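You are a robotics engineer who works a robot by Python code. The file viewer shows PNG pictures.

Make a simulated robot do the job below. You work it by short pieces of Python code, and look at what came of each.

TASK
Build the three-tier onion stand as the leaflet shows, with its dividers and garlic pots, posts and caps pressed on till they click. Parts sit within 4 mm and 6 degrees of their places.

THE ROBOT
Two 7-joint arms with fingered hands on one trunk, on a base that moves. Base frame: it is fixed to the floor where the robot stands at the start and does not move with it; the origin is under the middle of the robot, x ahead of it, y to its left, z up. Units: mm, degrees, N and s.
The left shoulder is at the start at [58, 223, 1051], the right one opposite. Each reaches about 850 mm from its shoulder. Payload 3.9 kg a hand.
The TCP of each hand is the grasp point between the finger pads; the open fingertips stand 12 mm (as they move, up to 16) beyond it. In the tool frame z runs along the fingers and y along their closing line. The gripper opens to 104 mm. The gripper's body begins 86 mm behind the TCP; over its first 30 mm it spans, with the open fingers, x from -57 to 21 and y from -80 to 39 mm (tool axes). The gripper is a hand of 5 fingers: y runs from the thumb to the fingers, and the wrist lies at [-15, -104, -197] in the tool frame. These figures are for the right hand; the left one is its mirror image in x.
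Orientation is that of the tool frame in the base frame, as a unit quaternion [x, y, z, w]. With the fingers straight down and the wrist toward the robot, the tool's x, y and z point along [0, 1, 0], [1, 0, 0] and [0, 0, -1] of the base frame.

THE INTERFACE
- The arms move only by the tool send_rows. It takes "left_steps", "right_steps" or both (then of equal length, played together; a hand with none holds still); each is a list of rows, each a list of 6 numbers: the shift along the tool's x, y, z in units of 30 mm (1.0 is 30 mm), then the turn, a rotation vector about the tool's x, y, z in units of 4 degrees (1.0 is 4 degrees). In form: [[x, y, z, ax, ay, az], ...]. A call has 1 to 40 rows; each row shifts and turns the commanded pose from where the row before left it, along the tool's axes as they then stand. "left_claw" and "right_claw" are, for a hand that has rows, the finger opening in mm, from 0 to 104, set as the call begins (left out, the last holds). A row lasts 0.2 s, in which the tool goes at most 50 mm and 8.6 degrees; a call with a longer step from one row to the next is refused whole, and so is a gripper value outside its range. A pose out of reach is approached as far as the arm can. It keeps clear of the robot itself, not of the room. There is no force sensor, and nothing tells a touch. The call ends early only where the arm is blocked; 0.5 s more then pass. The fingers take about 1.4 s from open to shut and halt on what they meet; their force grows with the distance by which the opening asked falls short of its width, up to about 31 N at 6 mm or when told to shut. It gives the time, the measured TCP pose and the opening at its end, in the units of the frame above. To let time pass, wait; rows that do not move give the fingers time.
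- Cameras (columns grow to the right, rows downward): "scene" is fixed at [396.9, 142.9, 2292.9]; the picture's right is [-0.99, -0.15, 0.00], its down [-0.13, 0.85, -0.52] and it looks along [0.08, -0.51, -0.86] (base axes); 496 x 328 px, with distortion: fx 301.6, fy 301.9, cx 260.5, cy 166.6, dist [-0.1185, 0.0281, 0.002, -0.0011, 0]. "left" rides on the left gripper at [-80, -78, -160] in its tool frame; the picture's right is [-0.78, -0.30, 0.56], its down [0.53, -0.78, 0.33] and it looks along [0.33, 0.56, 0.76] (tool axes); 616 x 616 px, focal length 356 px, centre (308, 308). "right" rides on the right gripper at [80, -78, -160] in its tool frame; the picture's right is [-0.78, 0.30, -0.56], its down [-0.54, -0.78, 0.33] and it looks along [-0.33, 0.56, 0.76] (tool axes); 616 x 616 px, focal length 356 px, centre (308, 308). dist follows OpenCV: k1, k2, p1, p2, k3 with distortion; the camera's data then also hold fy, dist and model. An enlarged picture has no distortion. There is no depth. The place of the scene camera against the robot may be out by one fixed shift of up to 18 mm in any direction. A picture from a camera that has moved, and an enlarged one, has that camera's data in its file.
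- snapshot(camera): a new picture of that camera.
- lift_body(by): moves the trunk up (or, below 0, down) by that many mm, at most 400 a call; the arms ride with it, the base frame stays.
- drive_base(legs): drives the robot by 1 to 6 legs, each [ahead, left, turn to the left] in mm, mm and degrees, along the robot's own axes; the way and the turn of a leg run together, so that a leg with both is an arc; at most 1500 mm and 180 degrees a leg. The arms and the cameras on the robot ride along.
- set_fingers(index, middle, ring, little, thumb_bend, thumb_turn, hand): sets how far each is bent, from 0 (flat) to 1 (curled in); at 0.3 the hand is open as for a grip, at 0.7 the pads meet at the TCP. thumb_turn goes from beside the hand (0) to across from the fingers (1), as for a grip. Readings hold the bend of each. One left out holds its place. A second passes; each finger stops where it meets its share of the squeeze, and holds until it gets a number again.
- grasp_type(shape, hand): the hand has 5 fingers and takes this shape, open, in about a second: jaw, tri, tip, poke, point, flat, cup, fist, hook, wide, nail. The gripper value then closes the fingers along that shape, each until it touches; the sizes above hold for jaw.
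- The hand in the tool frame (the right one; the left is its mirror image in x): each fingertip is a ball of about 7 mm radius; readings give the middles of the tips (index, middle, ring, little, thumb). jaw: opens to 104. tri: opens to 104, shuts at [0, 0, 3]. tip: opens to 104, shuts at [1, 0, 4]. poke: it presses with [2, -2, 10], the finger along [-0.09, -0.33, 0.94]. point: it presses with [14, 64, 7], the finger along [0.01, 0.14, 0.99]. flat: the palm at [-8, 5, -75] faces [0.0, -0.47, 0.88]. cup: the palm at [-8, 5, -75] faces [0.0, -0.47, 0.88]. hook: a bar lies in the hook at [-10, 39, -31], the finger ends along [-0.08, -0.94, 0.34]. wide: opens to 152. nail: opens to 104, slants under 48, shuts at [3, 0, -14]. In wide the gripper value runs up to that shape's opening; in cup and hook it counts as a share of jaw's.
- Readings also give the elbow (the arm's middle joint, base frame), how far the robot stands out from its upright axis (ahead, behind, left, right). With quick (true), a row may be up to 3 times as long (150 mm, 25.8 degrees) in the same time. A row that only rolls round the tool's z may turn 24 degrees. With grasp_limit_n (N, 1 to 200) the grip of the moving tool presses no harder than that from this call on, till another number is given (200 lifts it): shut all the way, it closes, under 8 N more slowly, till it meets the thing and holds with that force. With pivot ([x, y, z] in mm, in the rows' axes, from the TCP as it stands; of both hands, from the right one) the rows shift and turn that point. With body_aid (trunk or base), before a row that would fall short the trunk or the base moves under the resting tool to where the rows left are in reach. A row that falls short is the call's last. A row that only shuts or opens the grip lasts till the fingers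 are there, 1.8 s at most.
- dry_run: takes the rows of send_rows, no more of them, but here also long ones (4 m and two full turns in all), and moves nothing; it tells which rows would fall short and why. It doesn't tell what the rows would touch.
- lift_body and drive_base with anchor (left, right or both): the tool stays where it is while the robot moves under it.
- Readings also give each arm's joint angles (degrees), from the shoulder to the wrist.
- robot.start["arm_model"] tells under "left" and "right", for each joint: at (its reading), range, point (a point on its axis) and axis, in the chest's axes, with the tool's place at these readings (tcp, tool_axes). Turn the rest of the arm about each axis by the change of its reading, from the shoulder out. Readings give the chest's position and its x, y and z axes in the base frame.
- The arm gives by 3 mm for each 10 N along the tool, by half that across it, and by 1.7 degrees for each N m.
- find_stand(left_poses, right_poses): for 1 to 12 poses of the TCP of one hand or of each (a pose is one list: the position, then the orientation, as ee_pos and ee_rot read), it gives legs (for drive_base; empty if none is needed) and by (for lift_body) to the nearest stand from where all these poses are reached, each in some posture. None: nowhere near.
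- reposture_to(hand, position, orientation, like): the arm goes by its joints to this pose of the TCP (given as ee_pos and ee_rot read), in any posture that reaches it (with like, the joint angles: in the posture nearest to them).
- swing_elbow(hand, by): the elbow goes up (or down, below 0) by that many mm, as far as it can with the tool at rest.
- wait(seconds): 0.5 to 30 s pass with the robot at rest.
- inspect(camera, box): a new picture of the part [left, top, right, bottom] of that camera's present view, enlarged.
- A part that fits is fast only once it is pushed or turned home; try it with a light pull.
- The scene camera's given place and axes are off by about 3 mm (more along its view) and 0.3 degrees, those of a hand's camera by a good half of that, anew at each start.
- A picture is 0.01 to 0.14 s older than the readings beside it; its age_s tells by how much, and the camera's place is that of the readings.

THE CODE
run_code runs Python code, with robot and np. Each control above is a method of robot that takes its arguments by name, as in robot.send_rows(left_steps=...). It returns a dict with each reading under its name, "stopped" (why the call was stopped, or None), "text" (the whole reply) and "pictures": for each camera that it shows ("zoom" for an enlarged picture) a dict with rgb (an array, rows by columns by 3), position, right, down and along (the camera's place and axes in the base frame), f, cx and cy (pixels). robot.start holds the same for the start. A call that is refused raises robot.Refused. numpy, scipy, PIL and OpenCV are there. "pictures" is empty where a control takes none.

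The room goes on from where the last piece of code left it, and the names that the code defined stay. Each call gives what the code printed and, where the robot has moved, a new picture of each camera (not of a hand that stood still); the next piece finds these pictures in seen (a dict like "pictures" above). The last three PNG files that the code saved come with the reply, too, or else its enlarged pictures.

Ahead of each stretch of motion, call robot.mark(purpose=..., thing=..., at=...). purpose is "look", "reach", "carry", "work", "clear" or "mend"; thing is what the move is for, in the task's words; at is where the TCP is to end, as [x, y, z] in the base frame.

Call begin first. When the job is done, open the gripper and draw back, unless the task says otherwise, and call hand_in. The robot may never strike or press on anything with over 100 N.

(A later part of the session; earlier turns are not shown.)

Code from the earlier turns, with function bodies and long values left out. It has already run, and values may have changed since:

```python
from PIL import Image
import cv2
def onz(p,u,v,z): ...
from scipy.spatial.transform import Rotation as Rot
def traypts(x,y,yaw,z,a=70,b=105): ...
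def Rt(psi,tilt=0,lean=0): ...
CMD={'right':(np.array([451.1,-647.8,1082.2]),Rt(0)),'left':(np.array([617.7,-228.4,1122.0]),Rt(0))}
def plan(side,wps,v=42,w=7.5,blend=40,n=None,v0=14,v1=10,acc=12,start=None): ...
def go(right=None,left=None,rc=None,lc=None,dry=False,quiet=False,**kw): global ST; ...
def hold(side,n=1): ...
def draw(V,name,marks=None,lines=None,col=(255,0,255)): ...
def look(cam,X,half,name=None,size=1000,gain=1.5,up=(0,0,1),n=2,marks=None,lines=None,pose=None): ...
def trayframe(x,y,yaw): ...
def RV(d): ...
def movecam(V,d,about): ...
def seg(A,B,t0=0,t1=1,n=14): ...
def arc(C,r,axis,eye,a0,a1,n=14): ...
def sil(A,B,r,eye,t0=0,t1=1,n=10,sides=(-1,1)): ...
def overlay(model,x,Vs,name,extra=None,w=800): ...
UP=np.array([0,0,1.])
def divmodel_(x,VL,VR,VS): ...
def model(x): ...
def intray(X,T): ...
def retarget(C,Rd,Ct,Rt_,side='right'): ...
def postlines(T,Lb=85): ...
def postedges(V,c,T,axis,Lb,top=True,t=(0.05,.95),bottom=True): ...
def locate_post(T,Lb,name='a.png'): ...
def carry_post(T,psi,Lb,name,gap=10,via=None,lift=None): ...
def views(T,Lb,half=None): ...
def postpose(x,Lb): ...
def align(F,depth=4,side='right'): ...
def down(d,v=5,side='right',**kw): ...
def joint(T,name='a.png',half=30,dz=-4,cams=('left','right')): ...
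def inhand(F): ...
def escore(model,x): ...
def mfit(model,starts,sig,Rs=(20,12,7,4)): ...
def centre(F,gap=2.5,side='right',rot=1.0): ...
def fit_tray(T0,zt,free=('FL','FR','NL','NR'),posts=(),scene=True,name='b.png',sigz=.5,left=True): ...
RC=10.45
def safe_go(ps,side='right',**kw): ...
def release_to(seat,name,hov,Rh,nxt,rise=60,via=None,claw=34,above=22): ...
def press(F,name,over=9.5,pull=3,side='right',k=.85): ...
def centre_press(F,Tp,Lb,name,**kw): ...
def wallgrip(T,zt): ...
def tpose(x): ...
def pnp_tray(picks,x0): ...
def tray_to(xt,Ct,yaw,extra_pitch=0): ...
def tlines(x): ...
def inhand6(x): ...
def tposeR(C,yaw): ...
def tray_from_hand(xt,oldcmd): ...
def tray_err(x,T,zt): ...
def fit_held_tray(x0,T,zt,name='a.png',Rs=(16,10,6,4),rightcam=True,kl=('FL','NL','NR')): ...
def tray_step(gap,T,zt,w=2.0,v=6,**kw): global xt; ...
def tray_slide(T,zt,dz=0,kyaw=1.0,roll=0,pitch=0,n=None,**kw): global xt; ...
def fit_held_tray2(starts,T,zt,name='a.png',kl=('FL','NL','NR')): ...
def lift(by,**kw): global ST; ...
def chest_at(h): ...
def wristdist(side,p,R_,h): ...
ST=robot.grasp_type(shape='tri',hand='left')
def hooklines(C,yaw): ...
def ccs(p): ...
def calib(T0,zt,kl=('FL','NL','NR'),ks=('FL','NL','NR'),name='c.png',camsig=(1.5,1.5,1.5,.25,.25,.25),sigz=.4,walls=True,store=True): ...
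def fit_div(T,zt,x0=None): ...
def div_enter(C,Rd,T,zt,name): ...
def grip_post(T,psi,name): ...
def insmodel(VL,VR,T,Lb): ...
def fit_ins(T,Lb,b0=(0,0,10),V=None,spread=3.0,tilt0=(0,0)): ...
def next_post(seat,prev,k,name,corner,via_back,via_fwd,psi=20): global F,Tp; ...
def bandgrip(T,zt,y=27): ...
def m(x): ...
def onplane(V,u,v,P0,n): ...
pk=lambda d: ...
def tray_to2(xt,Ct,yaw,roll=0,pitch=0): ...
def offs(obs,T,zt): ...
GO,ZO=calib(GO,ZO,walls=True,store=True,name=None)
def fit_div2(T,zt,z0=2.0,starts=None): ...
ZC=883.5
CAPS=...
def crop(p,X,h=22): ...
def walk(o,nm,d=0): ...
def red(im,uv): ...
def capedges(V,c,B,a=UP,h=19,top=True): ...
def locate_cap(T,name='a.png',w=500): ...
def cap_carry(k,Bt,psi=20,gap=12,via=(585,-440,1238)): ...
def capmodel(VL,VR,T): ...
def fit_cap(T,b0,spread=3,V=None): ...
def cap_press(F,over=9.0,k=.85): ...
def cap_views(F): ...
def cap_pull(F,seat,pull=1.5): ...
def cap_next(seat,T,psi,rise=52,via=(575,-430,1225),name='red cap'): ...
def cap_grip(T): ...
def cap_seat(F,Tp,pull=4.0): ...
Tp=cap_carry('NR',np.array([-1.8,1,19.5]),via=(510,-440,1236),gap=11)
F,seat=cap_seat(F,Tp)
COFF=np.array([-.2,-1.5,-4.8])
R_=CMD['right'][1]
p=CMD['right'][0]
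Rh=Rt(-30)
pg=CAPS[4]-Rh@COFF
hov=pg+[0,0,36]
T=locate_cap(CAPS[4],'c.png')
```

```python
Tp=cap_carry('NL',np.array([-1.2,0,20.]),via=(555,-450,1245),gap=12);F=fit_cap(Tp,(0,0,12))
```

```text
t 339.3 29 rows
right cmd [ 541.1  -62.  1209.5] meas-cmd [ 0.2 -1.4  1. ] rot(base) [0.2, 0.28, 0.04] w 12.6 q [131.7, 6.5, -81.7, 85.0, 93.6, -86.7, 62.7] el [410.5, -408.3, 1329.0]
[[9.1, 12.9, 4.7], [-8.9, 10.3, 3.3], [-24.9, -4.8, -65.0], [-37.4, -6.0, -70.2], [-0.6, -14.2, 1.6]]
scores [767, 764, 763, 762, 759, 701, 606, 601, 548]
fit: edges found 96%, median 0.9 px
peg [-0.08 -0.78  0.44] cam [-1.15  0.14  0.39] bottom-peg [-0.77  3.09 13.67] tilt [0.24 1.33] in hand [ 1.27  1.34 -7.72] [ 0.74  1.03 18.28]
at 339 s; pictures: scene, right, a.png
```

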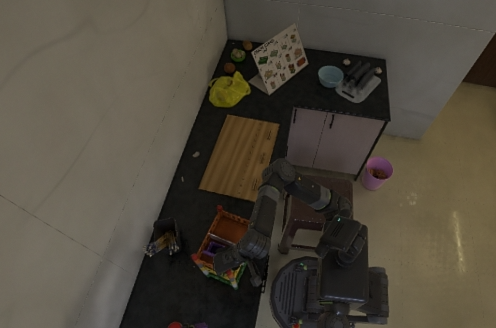

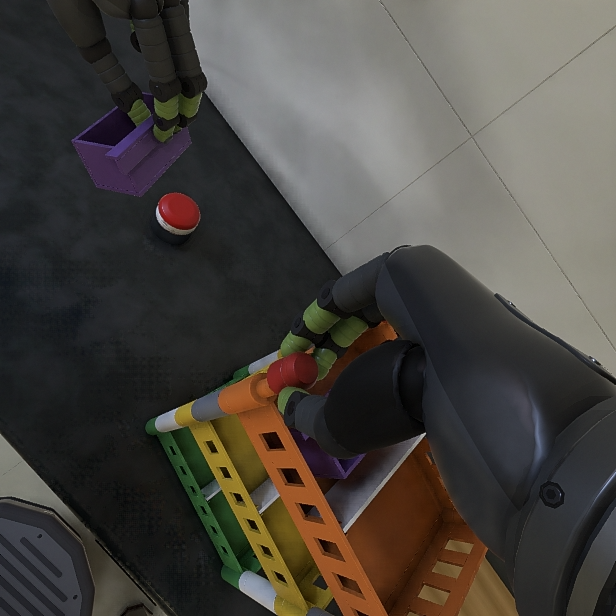

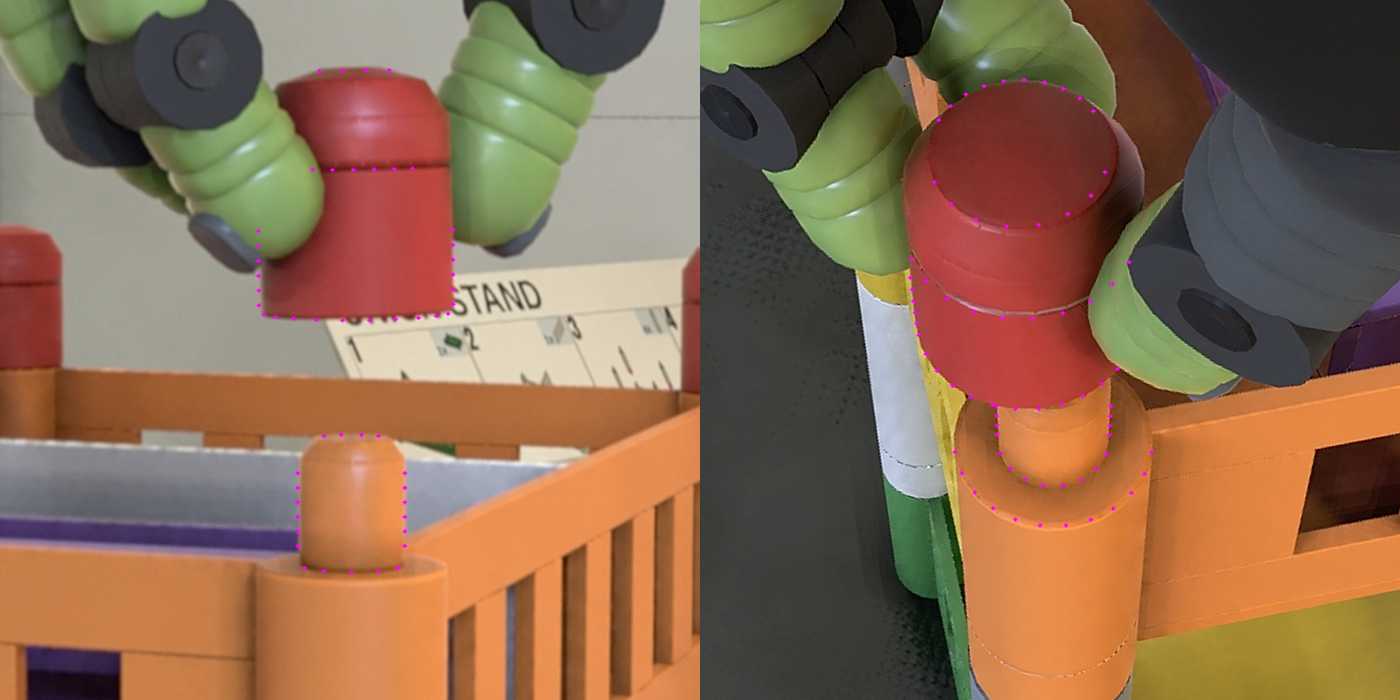

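```python
F,seat=cap_seat(F,Tp+[0,1,0])
```

```text
t 340.3 3 rows
right cmd [ 541.8  -65.5 1198.3] meas-cmd [ 1.4 -0.8 -0. ] rot(base) [-0.25, 0.19, -0.37] w 12.6 q [130.4, 7.9, -82.2, 88.2, 92.1, -85.2, 65.2] el [412.5, -413.0, 1319.8]
scores [711, 710, 709, 708, 707, 706, 704, 665, 581]
fit: edges found 90%, median 1.0 px
peg [-0.16  0.38  0.28] cam [-0.46  0.72 -0.87] bottom-peg [ 0.72 -0.07  1.5 ] tilt [-0.11  0.17] in hand [ 1.37  1.26 -7.8 ] [ 0.75  0.98 18.19]
t 342.0 7 rows
right cmd [ 541.2  -65.5 1173.8] meas-cmd [0.4 0.1 5.7] rot(base) [0.22, -0.14, -0.37] w 13.5 q [129.5, 8.8, -83.8, 91.4, 90.8, -83.1, 67.5] el [416.9, -420.1, 1319.5]
[[9.1, 12.9, 4.7], [-9.2, 10.1, 3.2], [-24.9, -4.8, -65.0], [-37.4, -6.0, -70.2], [-0.1, -13.8, 2.2]]
t 343.0 3 rows
right cmd [ 541.2  -65.5 1186.8] meas-cmd [ 0.4 -0.3 -1.7] rot(base) [-0.16, 0.12, -0.37] w 13.1 q [129.9, 8.4, -83.2, 90.3, 91.5, -84.0, 66.8] el [417.1, -420.3, 1315.4]
at 343 s; pictures: scene, right, a.png, b.png
```

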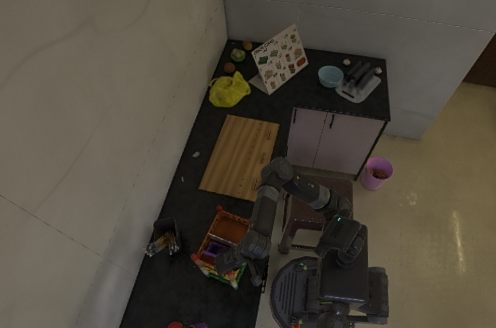

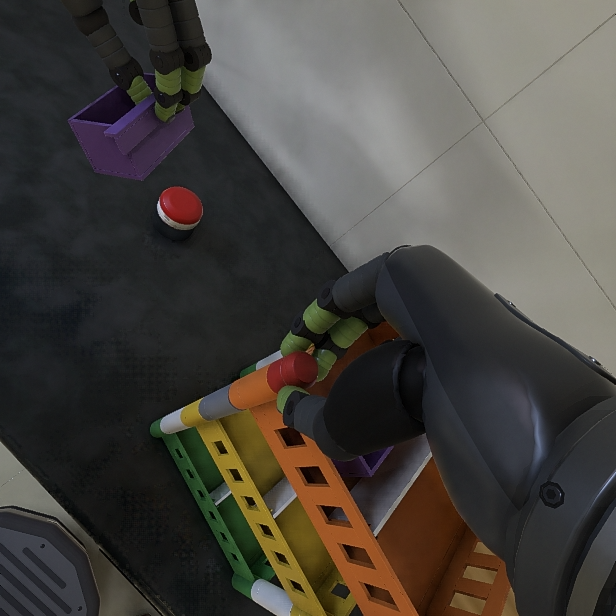

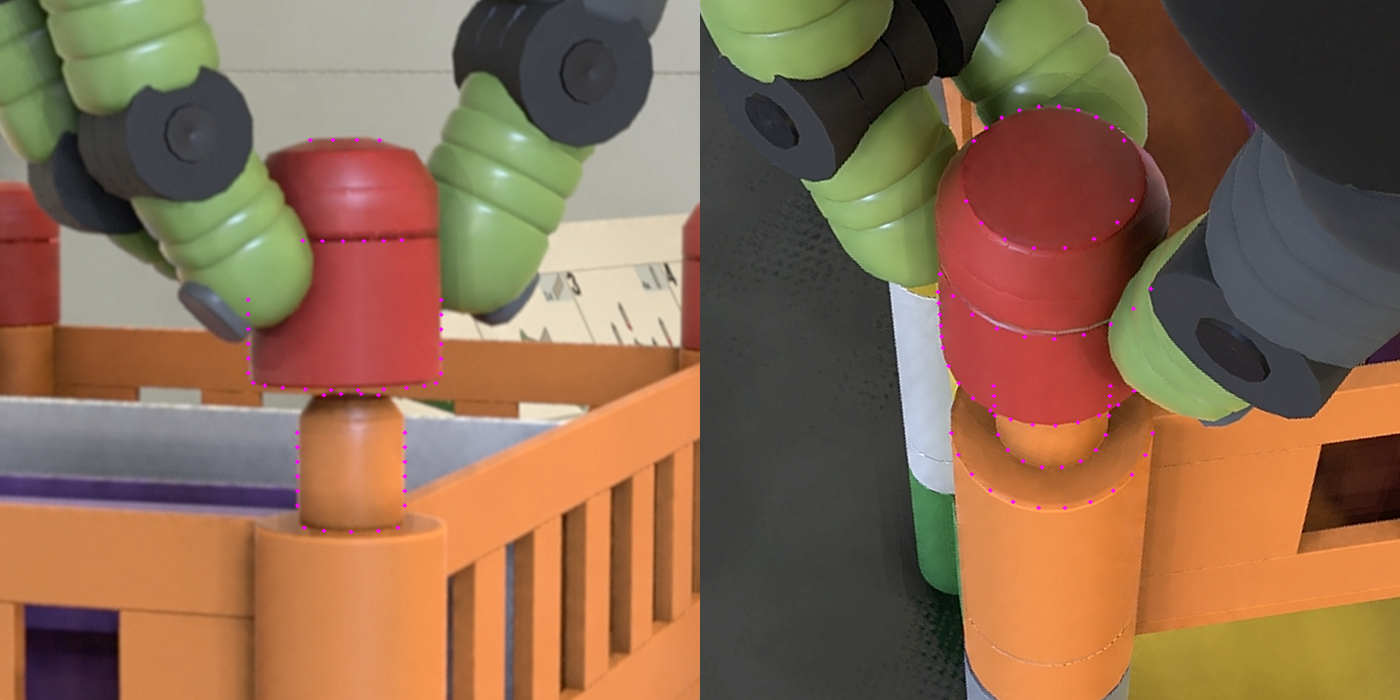

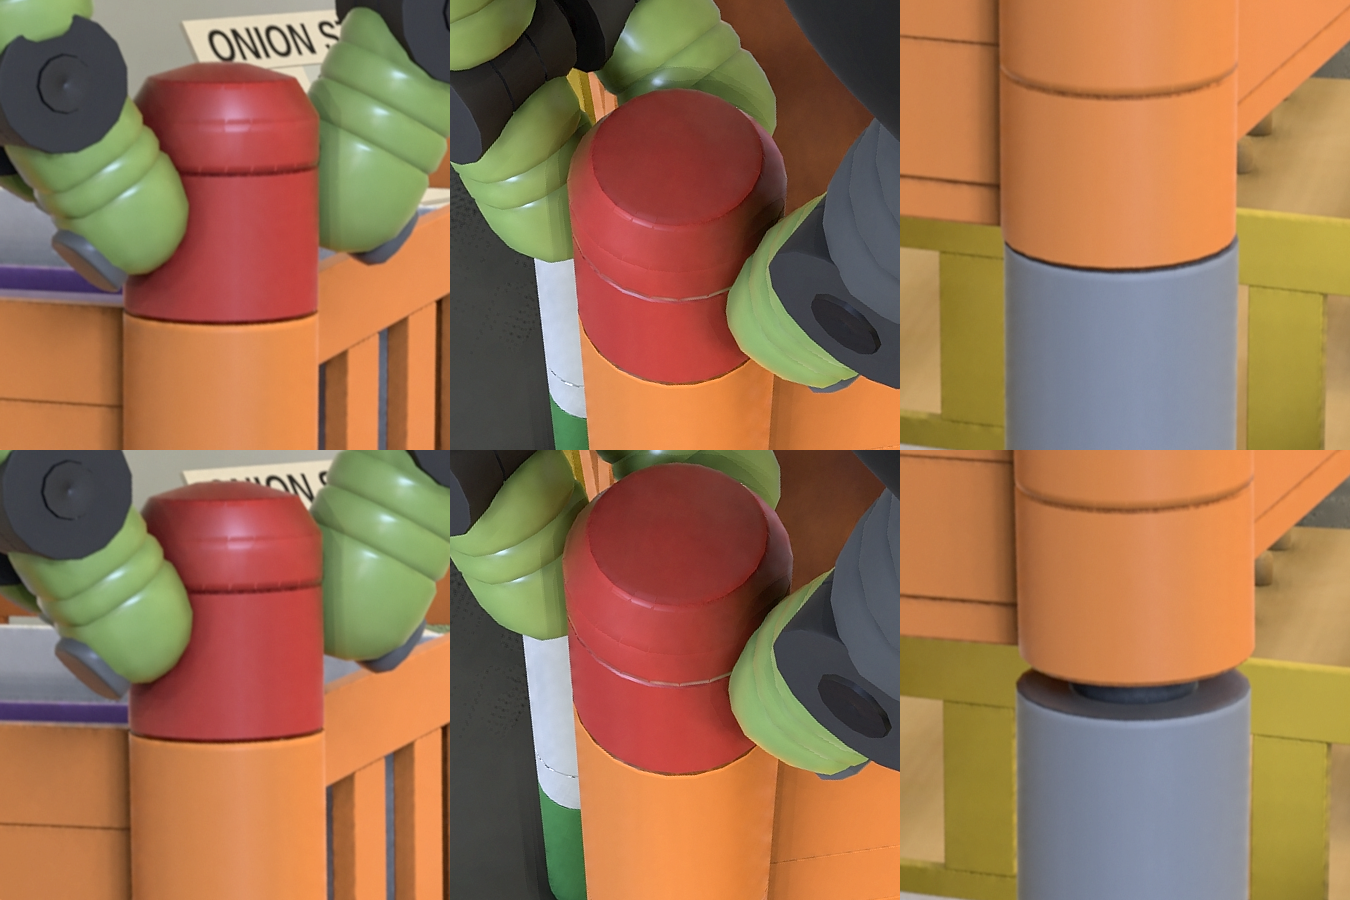

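```python
R_=CMD['right'][1]
go(right=[(seat+[0,0,.5],R_)],quiet=True);p=CMD['right'][0]
robot.mark(purpose='clear',thing='red cap',at=(p+[0,0,32]).round(1).tolist())
go(right=hold('right'),rc=31,quiet=True)
fO=trayframe(*GO);ZH=ZO-68+49.2;Rh=Rt(GO[2]+90);hov=fO(-1,65,ZH+27)
robot.mark(purpose='reach',thing='garlic pot',at=fO(-1,65,ZH-4.5).round(1).tolist())
safe_go(plan('right',[(p+[0,0,34],R_),(hov+[-8,6,28],Rt(GO[2]+80)),(hov,Rh)],v=24,blend=[16,20],v0=9,v1=5,acc=8))
Hc=fO(-1,65,ZH)
V=look('right',Hc+[-15,-10,-15],75,size=800);VL=look('left',Hc,90,size=800)
Image.fromarray(np.concatenate([draw(V_,None,lines=hooklines(Hc,GO[2])) for V_ in(V,VL)],1)).save('a.png')
```

```text
t 347.8 11 rows
right cmd [ 599.  -118.5 1185.7] meas-cmd [-0.7 -0.5  0.9] rot(base) [-0.07, 0.35, -0.03] w 31.9 q [112.8, 14.7, -69.1, 72.3, 108.6, -82.8, -10.7] el [454.2, -452.1, 1233.2]
at 348 s; pictures: scene, right, a.png
```

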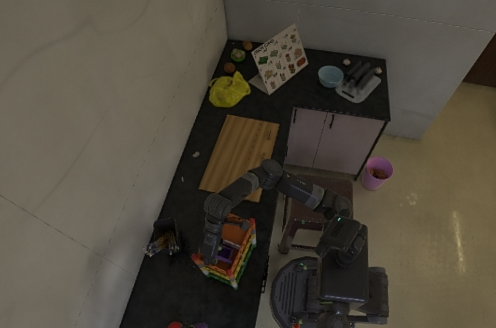

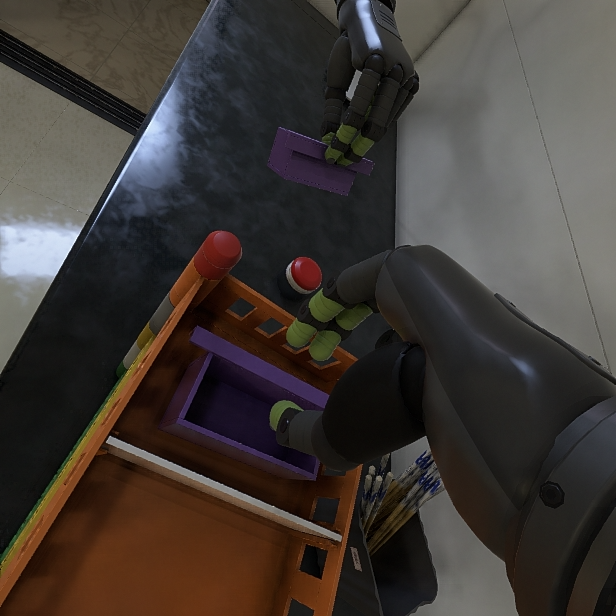

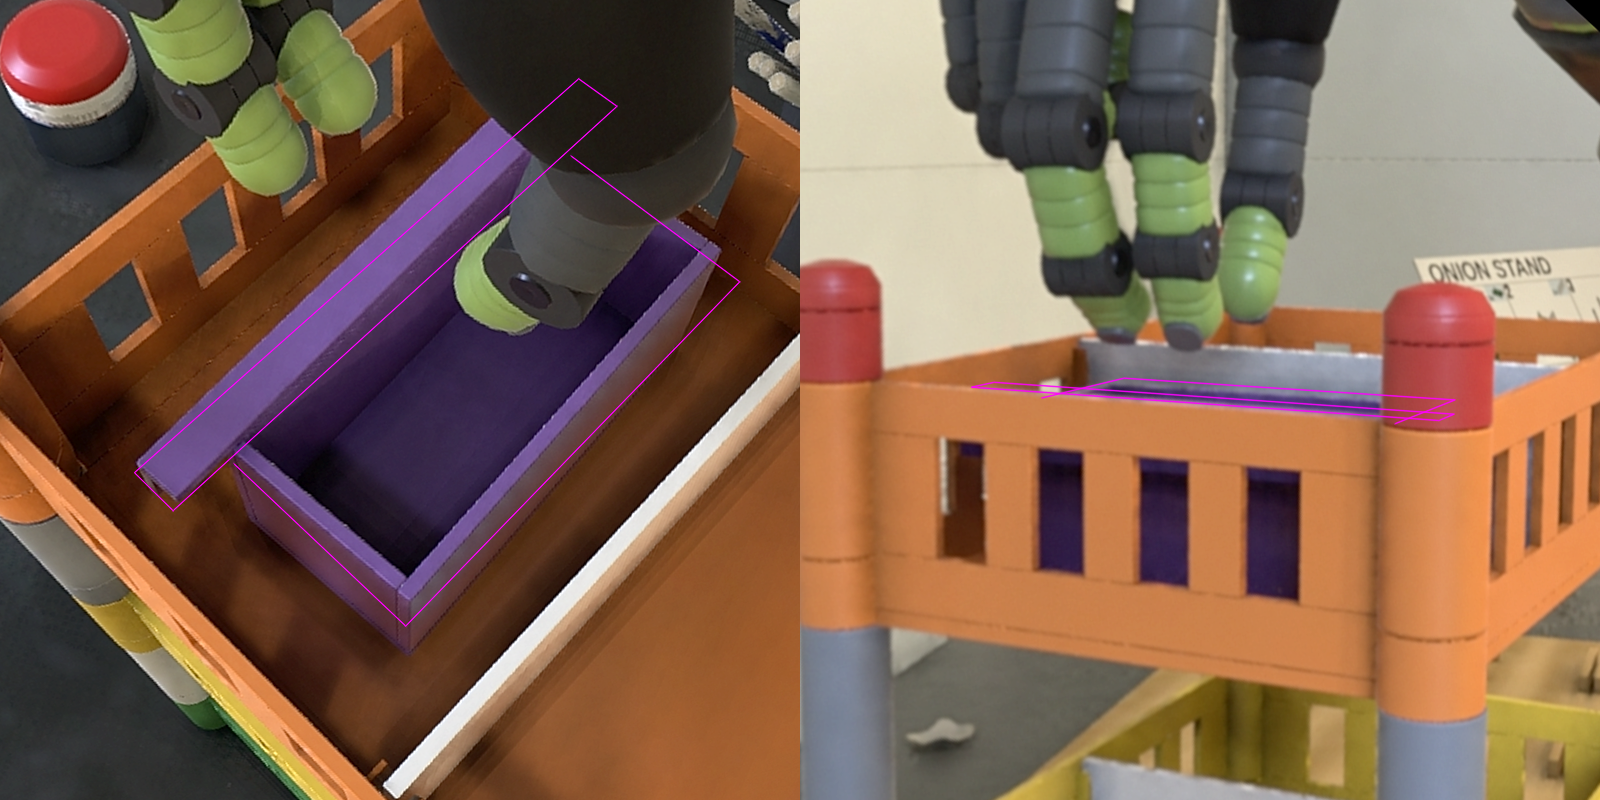

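View /workdir/runs/start0/leaf.png

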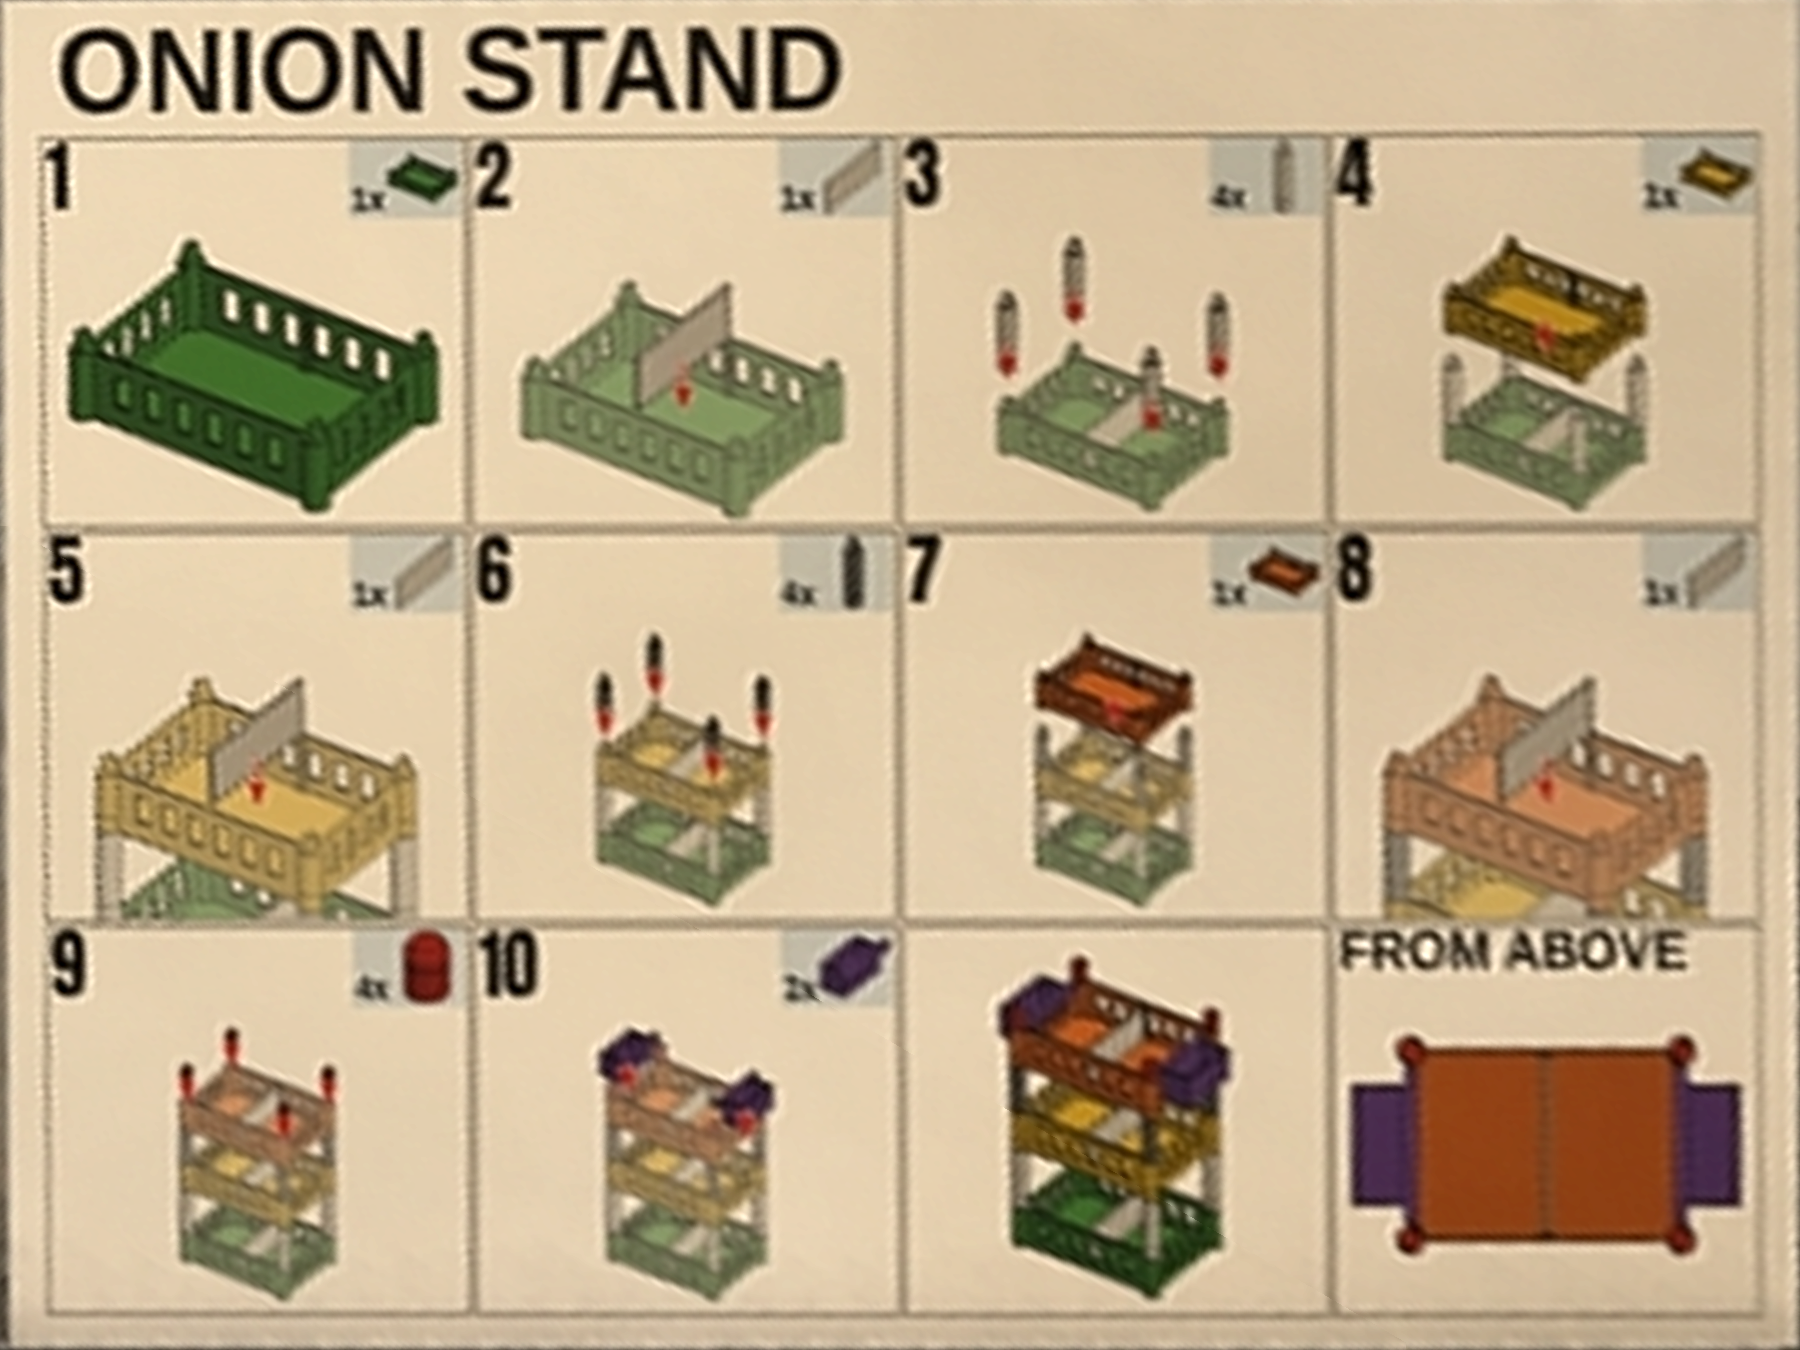

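```python
for nm,uv,z in(('hook near lip',(139,464),ZH),('hook near body',(176,497),ZH),('hook lip edge',(490,118),ZH),('rim near outer',(405,601),ZH-3),('rim far outer',(720,249),ZH-3),('rim near back',(232,458),ZH-3),('bottom near outer',(409,655),ZH-46),('div near',(390,790),ZO-15),('div',(795,350),ZO-15)):
    print(nm,intray(onz(V,*uv,z),np.array(GO)))
Vz=look('right',fO(-57,67,ZH-6),16,'b.png',size=600,gain=2.2)
```

```text
hook near lip [ -57.4   70.5 1158.7]
hook near body [ -57.    61.6 1158.7]
hook lip edge [  37.7   76.2 1158.7]
rim near outer [ -42.8   22.2 1155.7]
rim far outer [  46.8   26.2 1155.7]
rim near back [ -45.2   61.1 1155.7]
bottom near outer [ -41.5   22.1 1112.7]
div near [ -66.3    2.7 1162.5]
div [  34.9    2.8 1162.5]
at 348 s; pictures: b.png
```

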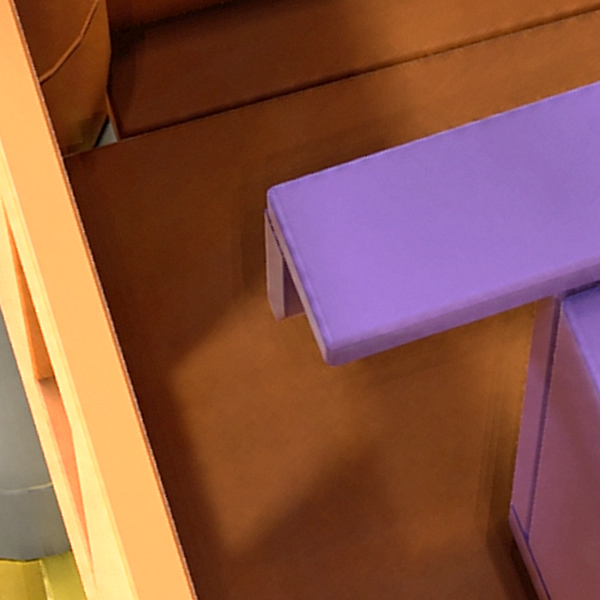

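```python
Hc=fO(.6,69.0,ZH);yawP=GO[2]+3.0;Rh=Rt(yawP+90);pg=fO(.3,68.0,ZH-4)
robot.mark(purpose='reach',thing='garlic pot',at=pg.round(1).tolist())
safe_go(plan('right',[(pg+[0,0,20],Rh),(pg,Rh)],v=10,w=3,blend=6,v0=6,v1=4,acc=5),rc=18)
V1=look('right',Hc+[-5,0,-10],50,size=600);print(ST['right_fingertips'])
r=go(right=hold('right'),rc=0,grasp_limit_n=15,quiet=True);print(r['right_grip_width'],r['right_fingertips'])
V2=look('right',Hc+[-5,0,-10],50,size=600);VL=look('left',Hc,50,size=600)
Image.fromarray(np.concatenate([draw(V_,None,lines=hooklines(Hc,yawP)) for V_ in(V1,V2,VL)],1)).save('a.png')
```

```text
t 349.2 5 rows
right cmd [ 600.9 -115.9 1154.7] meas-cmd [-0.3 -2.   1. ] rot(base) [-0.11, 0.01, -0.16] w 15.8 q [108.9, 15.5, -69.3, 75.1, 107.3, -81.0, -13.4] el [461.9, -458.6, 1214.6]
[[7.6, 14.1, 3.5], [-8.5, 12.4, 1.0], [-25.1, -6.7, -56.8], [-36.2, -8.6, -62.9], [0.9, -12.4, 3.1]]
6.3 [[7.9, 9.4, 3.8], [-9.0, 8.8, 3.4], [-24.8, -6.8, -60.1], [-36.2, -6.8, -67.4], [-0.1, -10.5, 1.7]]
at 350 s; pictures: scene, right, a.png
```

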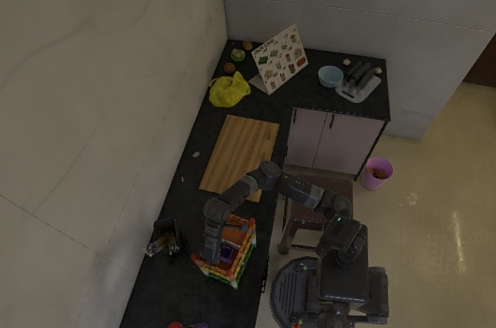

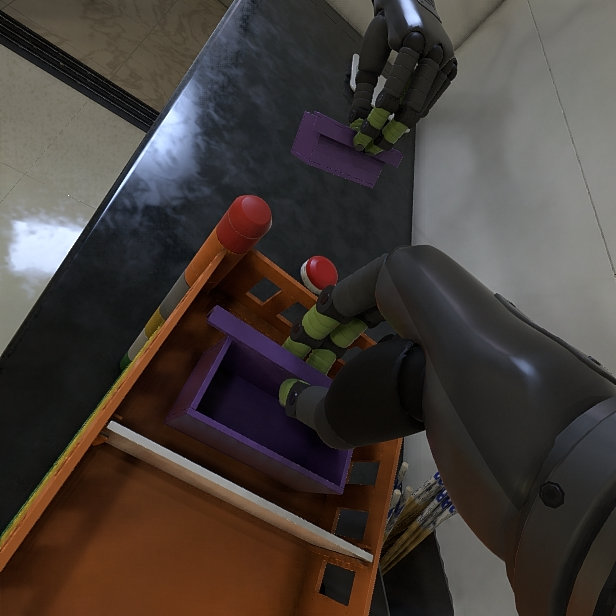

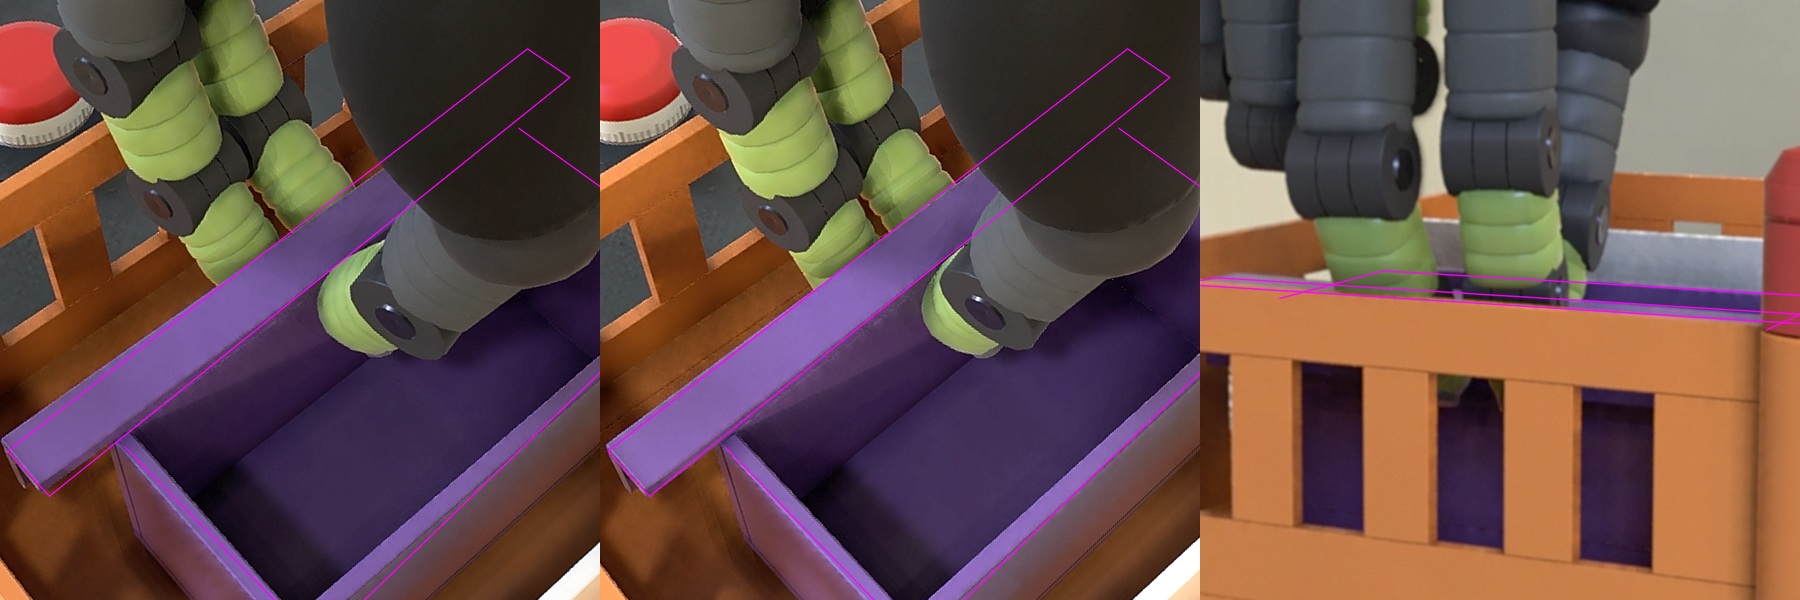

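```python
p,R_=CMD['right'];Rp=Rt(GO[2]+90);ZW=ZO-14
wps=[(p+[0,0,76],R_),(fO(0,-126,p[2]+74),Rp),(fO(0,-124,ZW+23-3.5),Rp)]
ps=plan('right',wps,v=30,blend=[22,16],v0=8,v1=5,acc=7)
print([intray(q[0],np.array(GO)).round(0).tolist() for q in ps])
robot.mark(purpose='carry',thing='garlic pot',at=fO(0,-105,ZW-1).round(1).tolist())
safe_go(ps);print(ST['right_fingertips'])
Hc=fO(0,-123.3,ZW+23)
VR=look('right',Hc+[-12,-10,-15],85,size=800);VL=look('left',Hc,90,size=800);VS=look('scene',Hc+[0,0,-10],95,size=800,up=(1,0,0),n=3)
Image.fromarray(np.concatenate([cv2.resize(draw(V_,None,lines=hooklines(Hc,GO[2])),(660,660),interpolation=cv2.INTER_AREA) for V_ in(VR,VL,VS)],1)).save('a.png')
```

```text
[[0.0, 68.0, 1163.0], [0.0, 68.0, 1178.0], [0.0, 68.0, 1199.0], [0.0, 63.0, 1225.0], [0.0, 36.0, 1230.0], [0.0, 8.0, 1230.0], [0.0, -20.0, 1230.0], [0.0, -49.0, 1230.0], [0.0, -77.0, 1229.0], [0.0, -105.0, 1229.0], [0.0, -125.0, 1219.0], [-0.0, -125.0, 1201.0], [-0.0, -124.0, 1189.0], [-0.0, -124.0, 1183.0]]
t 354.3 14 rows
right cmd [ 554.6 -302.3 1183. ] meas-cmd [-0.9  0.1 -0. ] rot(base) [0.13, 0.1, 0.08] w 4.9 q [110.0, 43.2, -63.8, 91.8, 117.1, -90.1, -16.2] el [388.9, -599.1, 1201.9]
[[7.9, 9.4, 3.8], [-9.7, 9.8, 2.7], [-25.7, -4.7, -65.2], [-36.7, -5.6, -70.3], [-0.2, -9.9, 2.5]]
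at 354 s; pictures: scene, right, a.png
```

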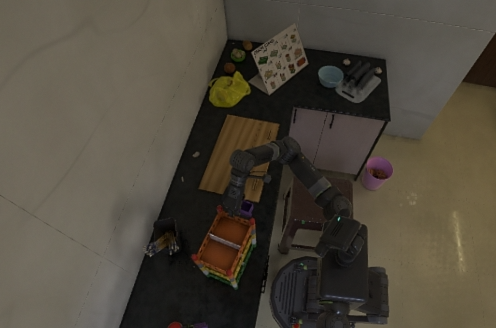

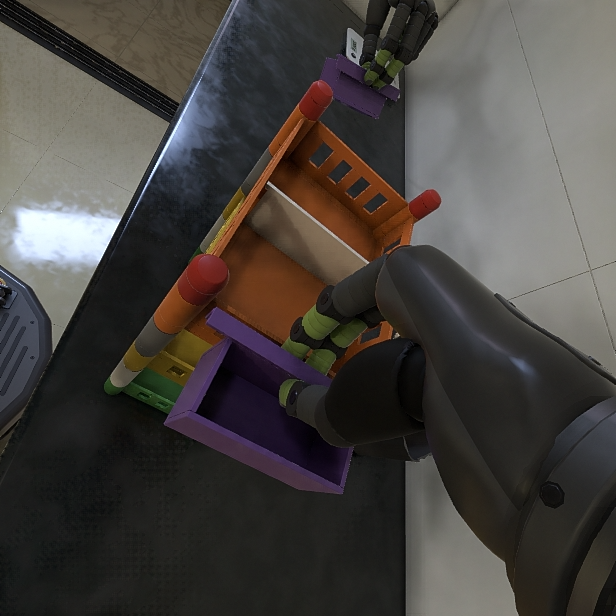

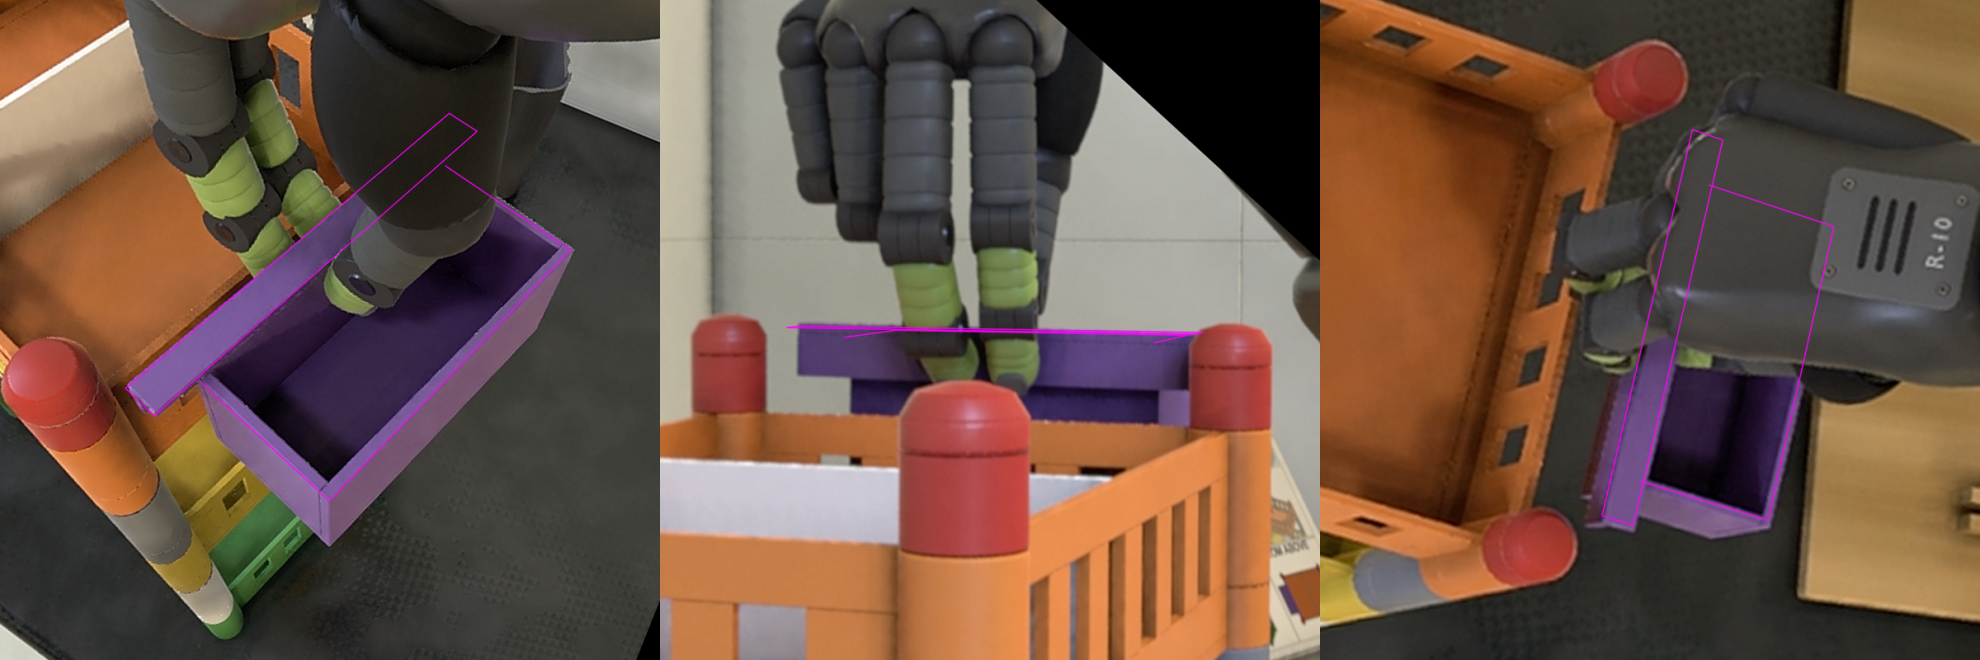

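```python
def potpose(x,Hc,yaw):return Hc+x[:3],Rot.from_euler('z',yaw+x[5],degrees=True).as_matrix()@RV([x[3],x[4],0])
def capsil(V,c,Tp,sides=(-1,1),lo=-12,top=True):
    e=c['position'];B=Tp-14*UP
    L=sil(B+(lo+14)*UP,B+19*UP,RC,e,n=7,sides=sides)+([arc(B+26*UP,7.6,UP,e,130,230,6)] if top else [])
    return [(V,c,l) for l in L]
def fit_pot2(Hc,yaw,lipvis=True,starts=((0,0),(-2.5,0),(2,0),(0,2),(0,-2))):
    pts=traypts(*GO,ZO)
    VR=look('right',Hc+[-12,-10,-15],85,size=900);VL=look('left',Hc+[0,10,-5],90,size=900);VS=look('scene',Hc+[0,5,-10],95,size=700,up=(1,0,0),n=3);VS['sig']=1.8
    VR2=look('right',pts['NR']-[0,0,10],26,size=400)
    def m(x):
        C,Rm=potpose(x[:6],Hc,yaw);f=lambda *v:C+Rm@np.array(v,float)
        T=[GO[0]+x[6],GO[1]+x[7],GO[2]+x[8]];z=ZO+x[9];pp=traypts(*T,z);g=trayframe(*T)
        cr=movecam(VR,x[10:16],Hc);cr2=movecam(VR2,x[10:16],Hc);cl=movecam(VL,np.r_[x[16:19],0,0,0],Hc)
        E=[(VR,cr,l) for l in(seg(f(-56,4.8,0),f(5,4.8,0)),seg(f(-56,-4.8,0),f(-5,-4.8,0)),seg(f(-58,-4,0),f(-58,4,0),n=4),seg(f(-42,-45.8,-3),f(42,-45.8,-3)),seg(f(-44.7,-43,-3),f(-44.7,-8,-3),n=8),seg(f(-42,-45.8,-46),f(42,-45.8,-46)),seg(f(-44.7,-43,-46),f(-44.7,-8,-46),n=8),seg(f(44.7,-45.8,-6),f(44.7,-45.8,-43),n=8),seg(f(44.7,-43,-3),f(44.7,-25,-3),n=6))]
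        E+=capsil(VR2,cr2,pp['NR'],lo=-30)+[(VR2,cr2,arc(pp['NR']-14*UP,RC,UP,cr2['position'],-70,70,8))]
        E+=[(VL,cl,l) for l in(seg(f(56,4.8,0),f(25,4.8,0),n=8),seg(f(-20,4.8,0),f(-50,4.8,0),n=8),seg(f(58,4.8,-1),f(58,4.8,-13),n=5))]
        if lipvis:E+=[(VL,cl,l) for l in(seg(f(56,4.8,-15),f(46,4.8,-15),n=4),seg(f(44.7,-2.4,-16.5),f(44.7,-2.4,-21),n=3))]
        E+=capsil(VL,cl,pp['FR'])+capsil(VL,cl,pp['NR'],sides=(1,))+capsil(VL,cl,pp['NL'])+[(VL,cl,seg(g(58,-106.5,z-14),g(46,-106.5,z-14),n=4))]
        E+=[(VS,VS,l) for l in(seg(f(-56,-4.8,0),f(-46,-4.8,0),n=4),seg(f(-56,4.8,0),f(-10,4.8,0),n=8),seg(f(-42,-45.8,-3),f(-5,-45.8,-3),n=8))]
        for k in('FR','NR'):E+=[(VS,VS,l) for l in sil(pp[k]-13*UP,pp[k]+5*UP,RC,VS['position'],n=5)+[arc(pp[k]+8*UP,RC,UP,VS['position'],120,240,8)]]
        return E
    S=[np.r_[dx,dy,0,0,0,0,0,-1,0,0,np.zeros(9)] for dx,dy in starts]
    x,cv_=mfit(m,S,[4,4,2,3,2,2,1.5,1.5,.4,.5,2,2,2,.25,.25,.25,1,1,1],Rs=(20,12,7,4))
    print('pot',x[:6].round(2),'stand',x[6:10].round(2),'rcam',x[10:16].round(2),'lcam',x[16:].round(2))
    C,Rm=potpose(x[:6],Hc,yaw);T=np.array([GO[0]+x[6],GO[1]+x[7],GO[2]+x[8]])
    for v in((58,0,0),(-58,0,0),(58,2.4,-15),(-58,2.4,-15),(44.7,-2.4,-46),(-44.7,-2.4,-46)):print(v,intray(C+Rm@v,T)-[0,0,ZO+x[9]-14])
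    overlay(m,x,[VR,VL],'a.png',w=850);overlay(m,x,[VS,VR2],'b.png',w=500)
    return C,Rm,T,ZO+x[9]-14
Cp,Rp_,Ts,zw=fit_pot2(Hc,GO[2])
```

```text
scores [1979, 1978, 1978, 1978, 1976]
fit: edges found 100%, median 0.6 px
pot [-2.  -1.2  0.7 -0.  -0.7 -0.6] stand [ 0.1  1.1 -0.   0.1] rcam [-2.2 -0.7 -0.6 -0.3 -0.1 -0.1] lcam [0.3 2.5 0.2]
(58, 0, 0) [  56.6 -126.7   24.2]
(-58, 0, 0) [ -59.4 -125.4   22.9]
(58, 2.4, -15) [  56.8 -124.3    9.2]
(-58, 2.4, -15) [ -59.2 -123.     7.9]
(44.7, -2.4, -46) [  43.8 -129.   -21.9]
(-44.7, -2.4, -46) [ -45.6 -128.   -23. ]
at 354 s; pictures: a.png, b.png
```

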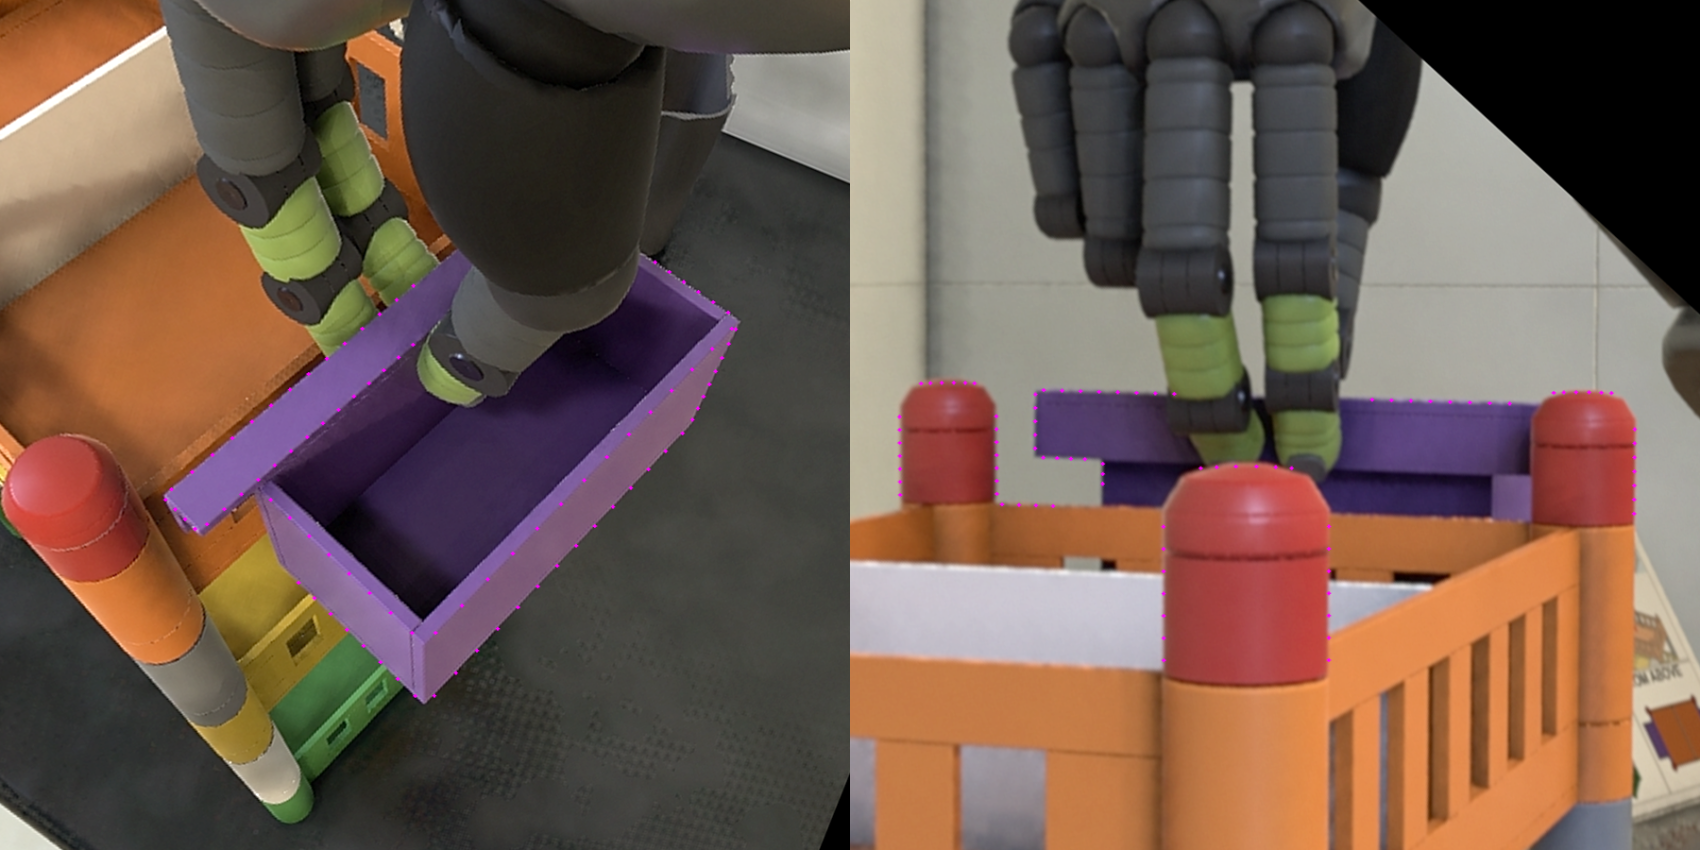

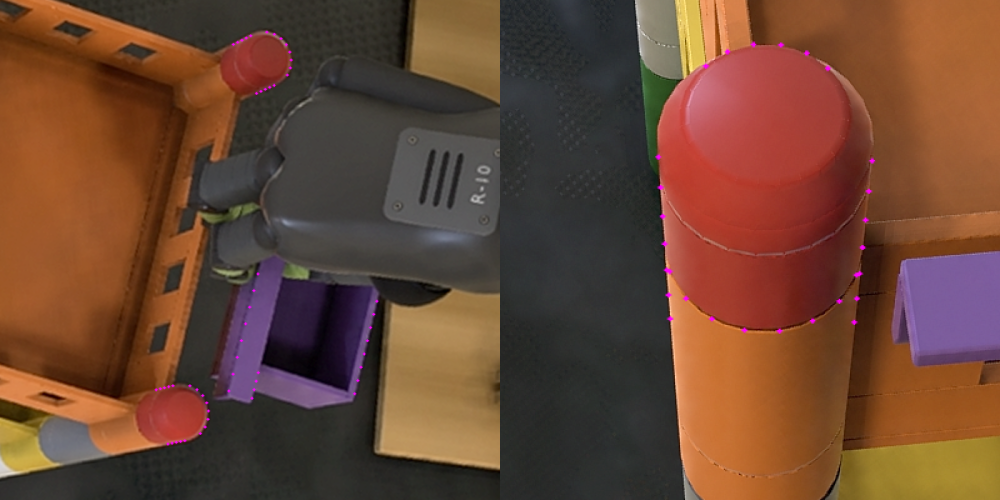

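```python
def pot_to(C,Rm,Ct,yaw,side='right',roll=0):return retarget(C,Rm,Ct,Rot.from_euler('z',yaw,degrees=True).as_matrix()@RV([roll,0,0]),side)
g=trayframe(*Ts)
w1=pot_to(Cp,Rp_,g(0,-117,zw+22.5),Ts[2]);w2=pot_to(Cp,Rp_,g(0,-104.9,zw+21.5),Ts[2])
safe_go(plan('right',[w1,w2],v=7,w=2,blend=3,v0=5,v1=3,acc=3));print(ST['right_fingertips'])
Hc=g(0,-104.9,zw+21.5)
Cp,Rp_,Ts,zw=fit_pot2(Hc,Ts[2])
```

```text
t 355.6 5 rows
right cmd [ 561.  -282.1 1181. ] meas-cmd [ 1.5 -0.4  0.4] rot(base) [-0.3, 0.3, -0.2] w 4.9 q [109.9, 39.7, -64.4, 89.6, 116.3, -89.8, -15.5] el [400.4, -582.6, 1201.6]
[[8.4, 9.4, 4.1], [-8.8, 9.6, 2.4], [-25.7, -4.7, -65.2], [-36.7, -5.6, -70.3], [-0.7, -10.1, 3.1]]
scores [1779, 1779, 1779, 1778, 1627]
fit: edges found 93%, median 0.6 px
pot [0.7 0.2 0.2 0.1 0.2 0.2] stand [0.2 1.4 0.  0.1] rcam [-1.6 -0.4 -0.5 -0.2  0.   0.1] lcam [0.4 2.8 0.2]
(58, 0, 0) [  58.5 -104.7   21.4]
(-58, 0, 0) [ -57.5 -104.9   21.8]
(58, 2.4, -15) [  58.5 -102.3    6.4]
(-58, 2.4, -15) [ -57.5 -102.5    6.8]
(44.7, -2.4, -46) [  45.1 -107.   -24.5]
(-44.7, -2.4, -46) [ -44.3 -107.2  -24.2]
at 356 s; pictures: scene, right, a.png, b.png
```

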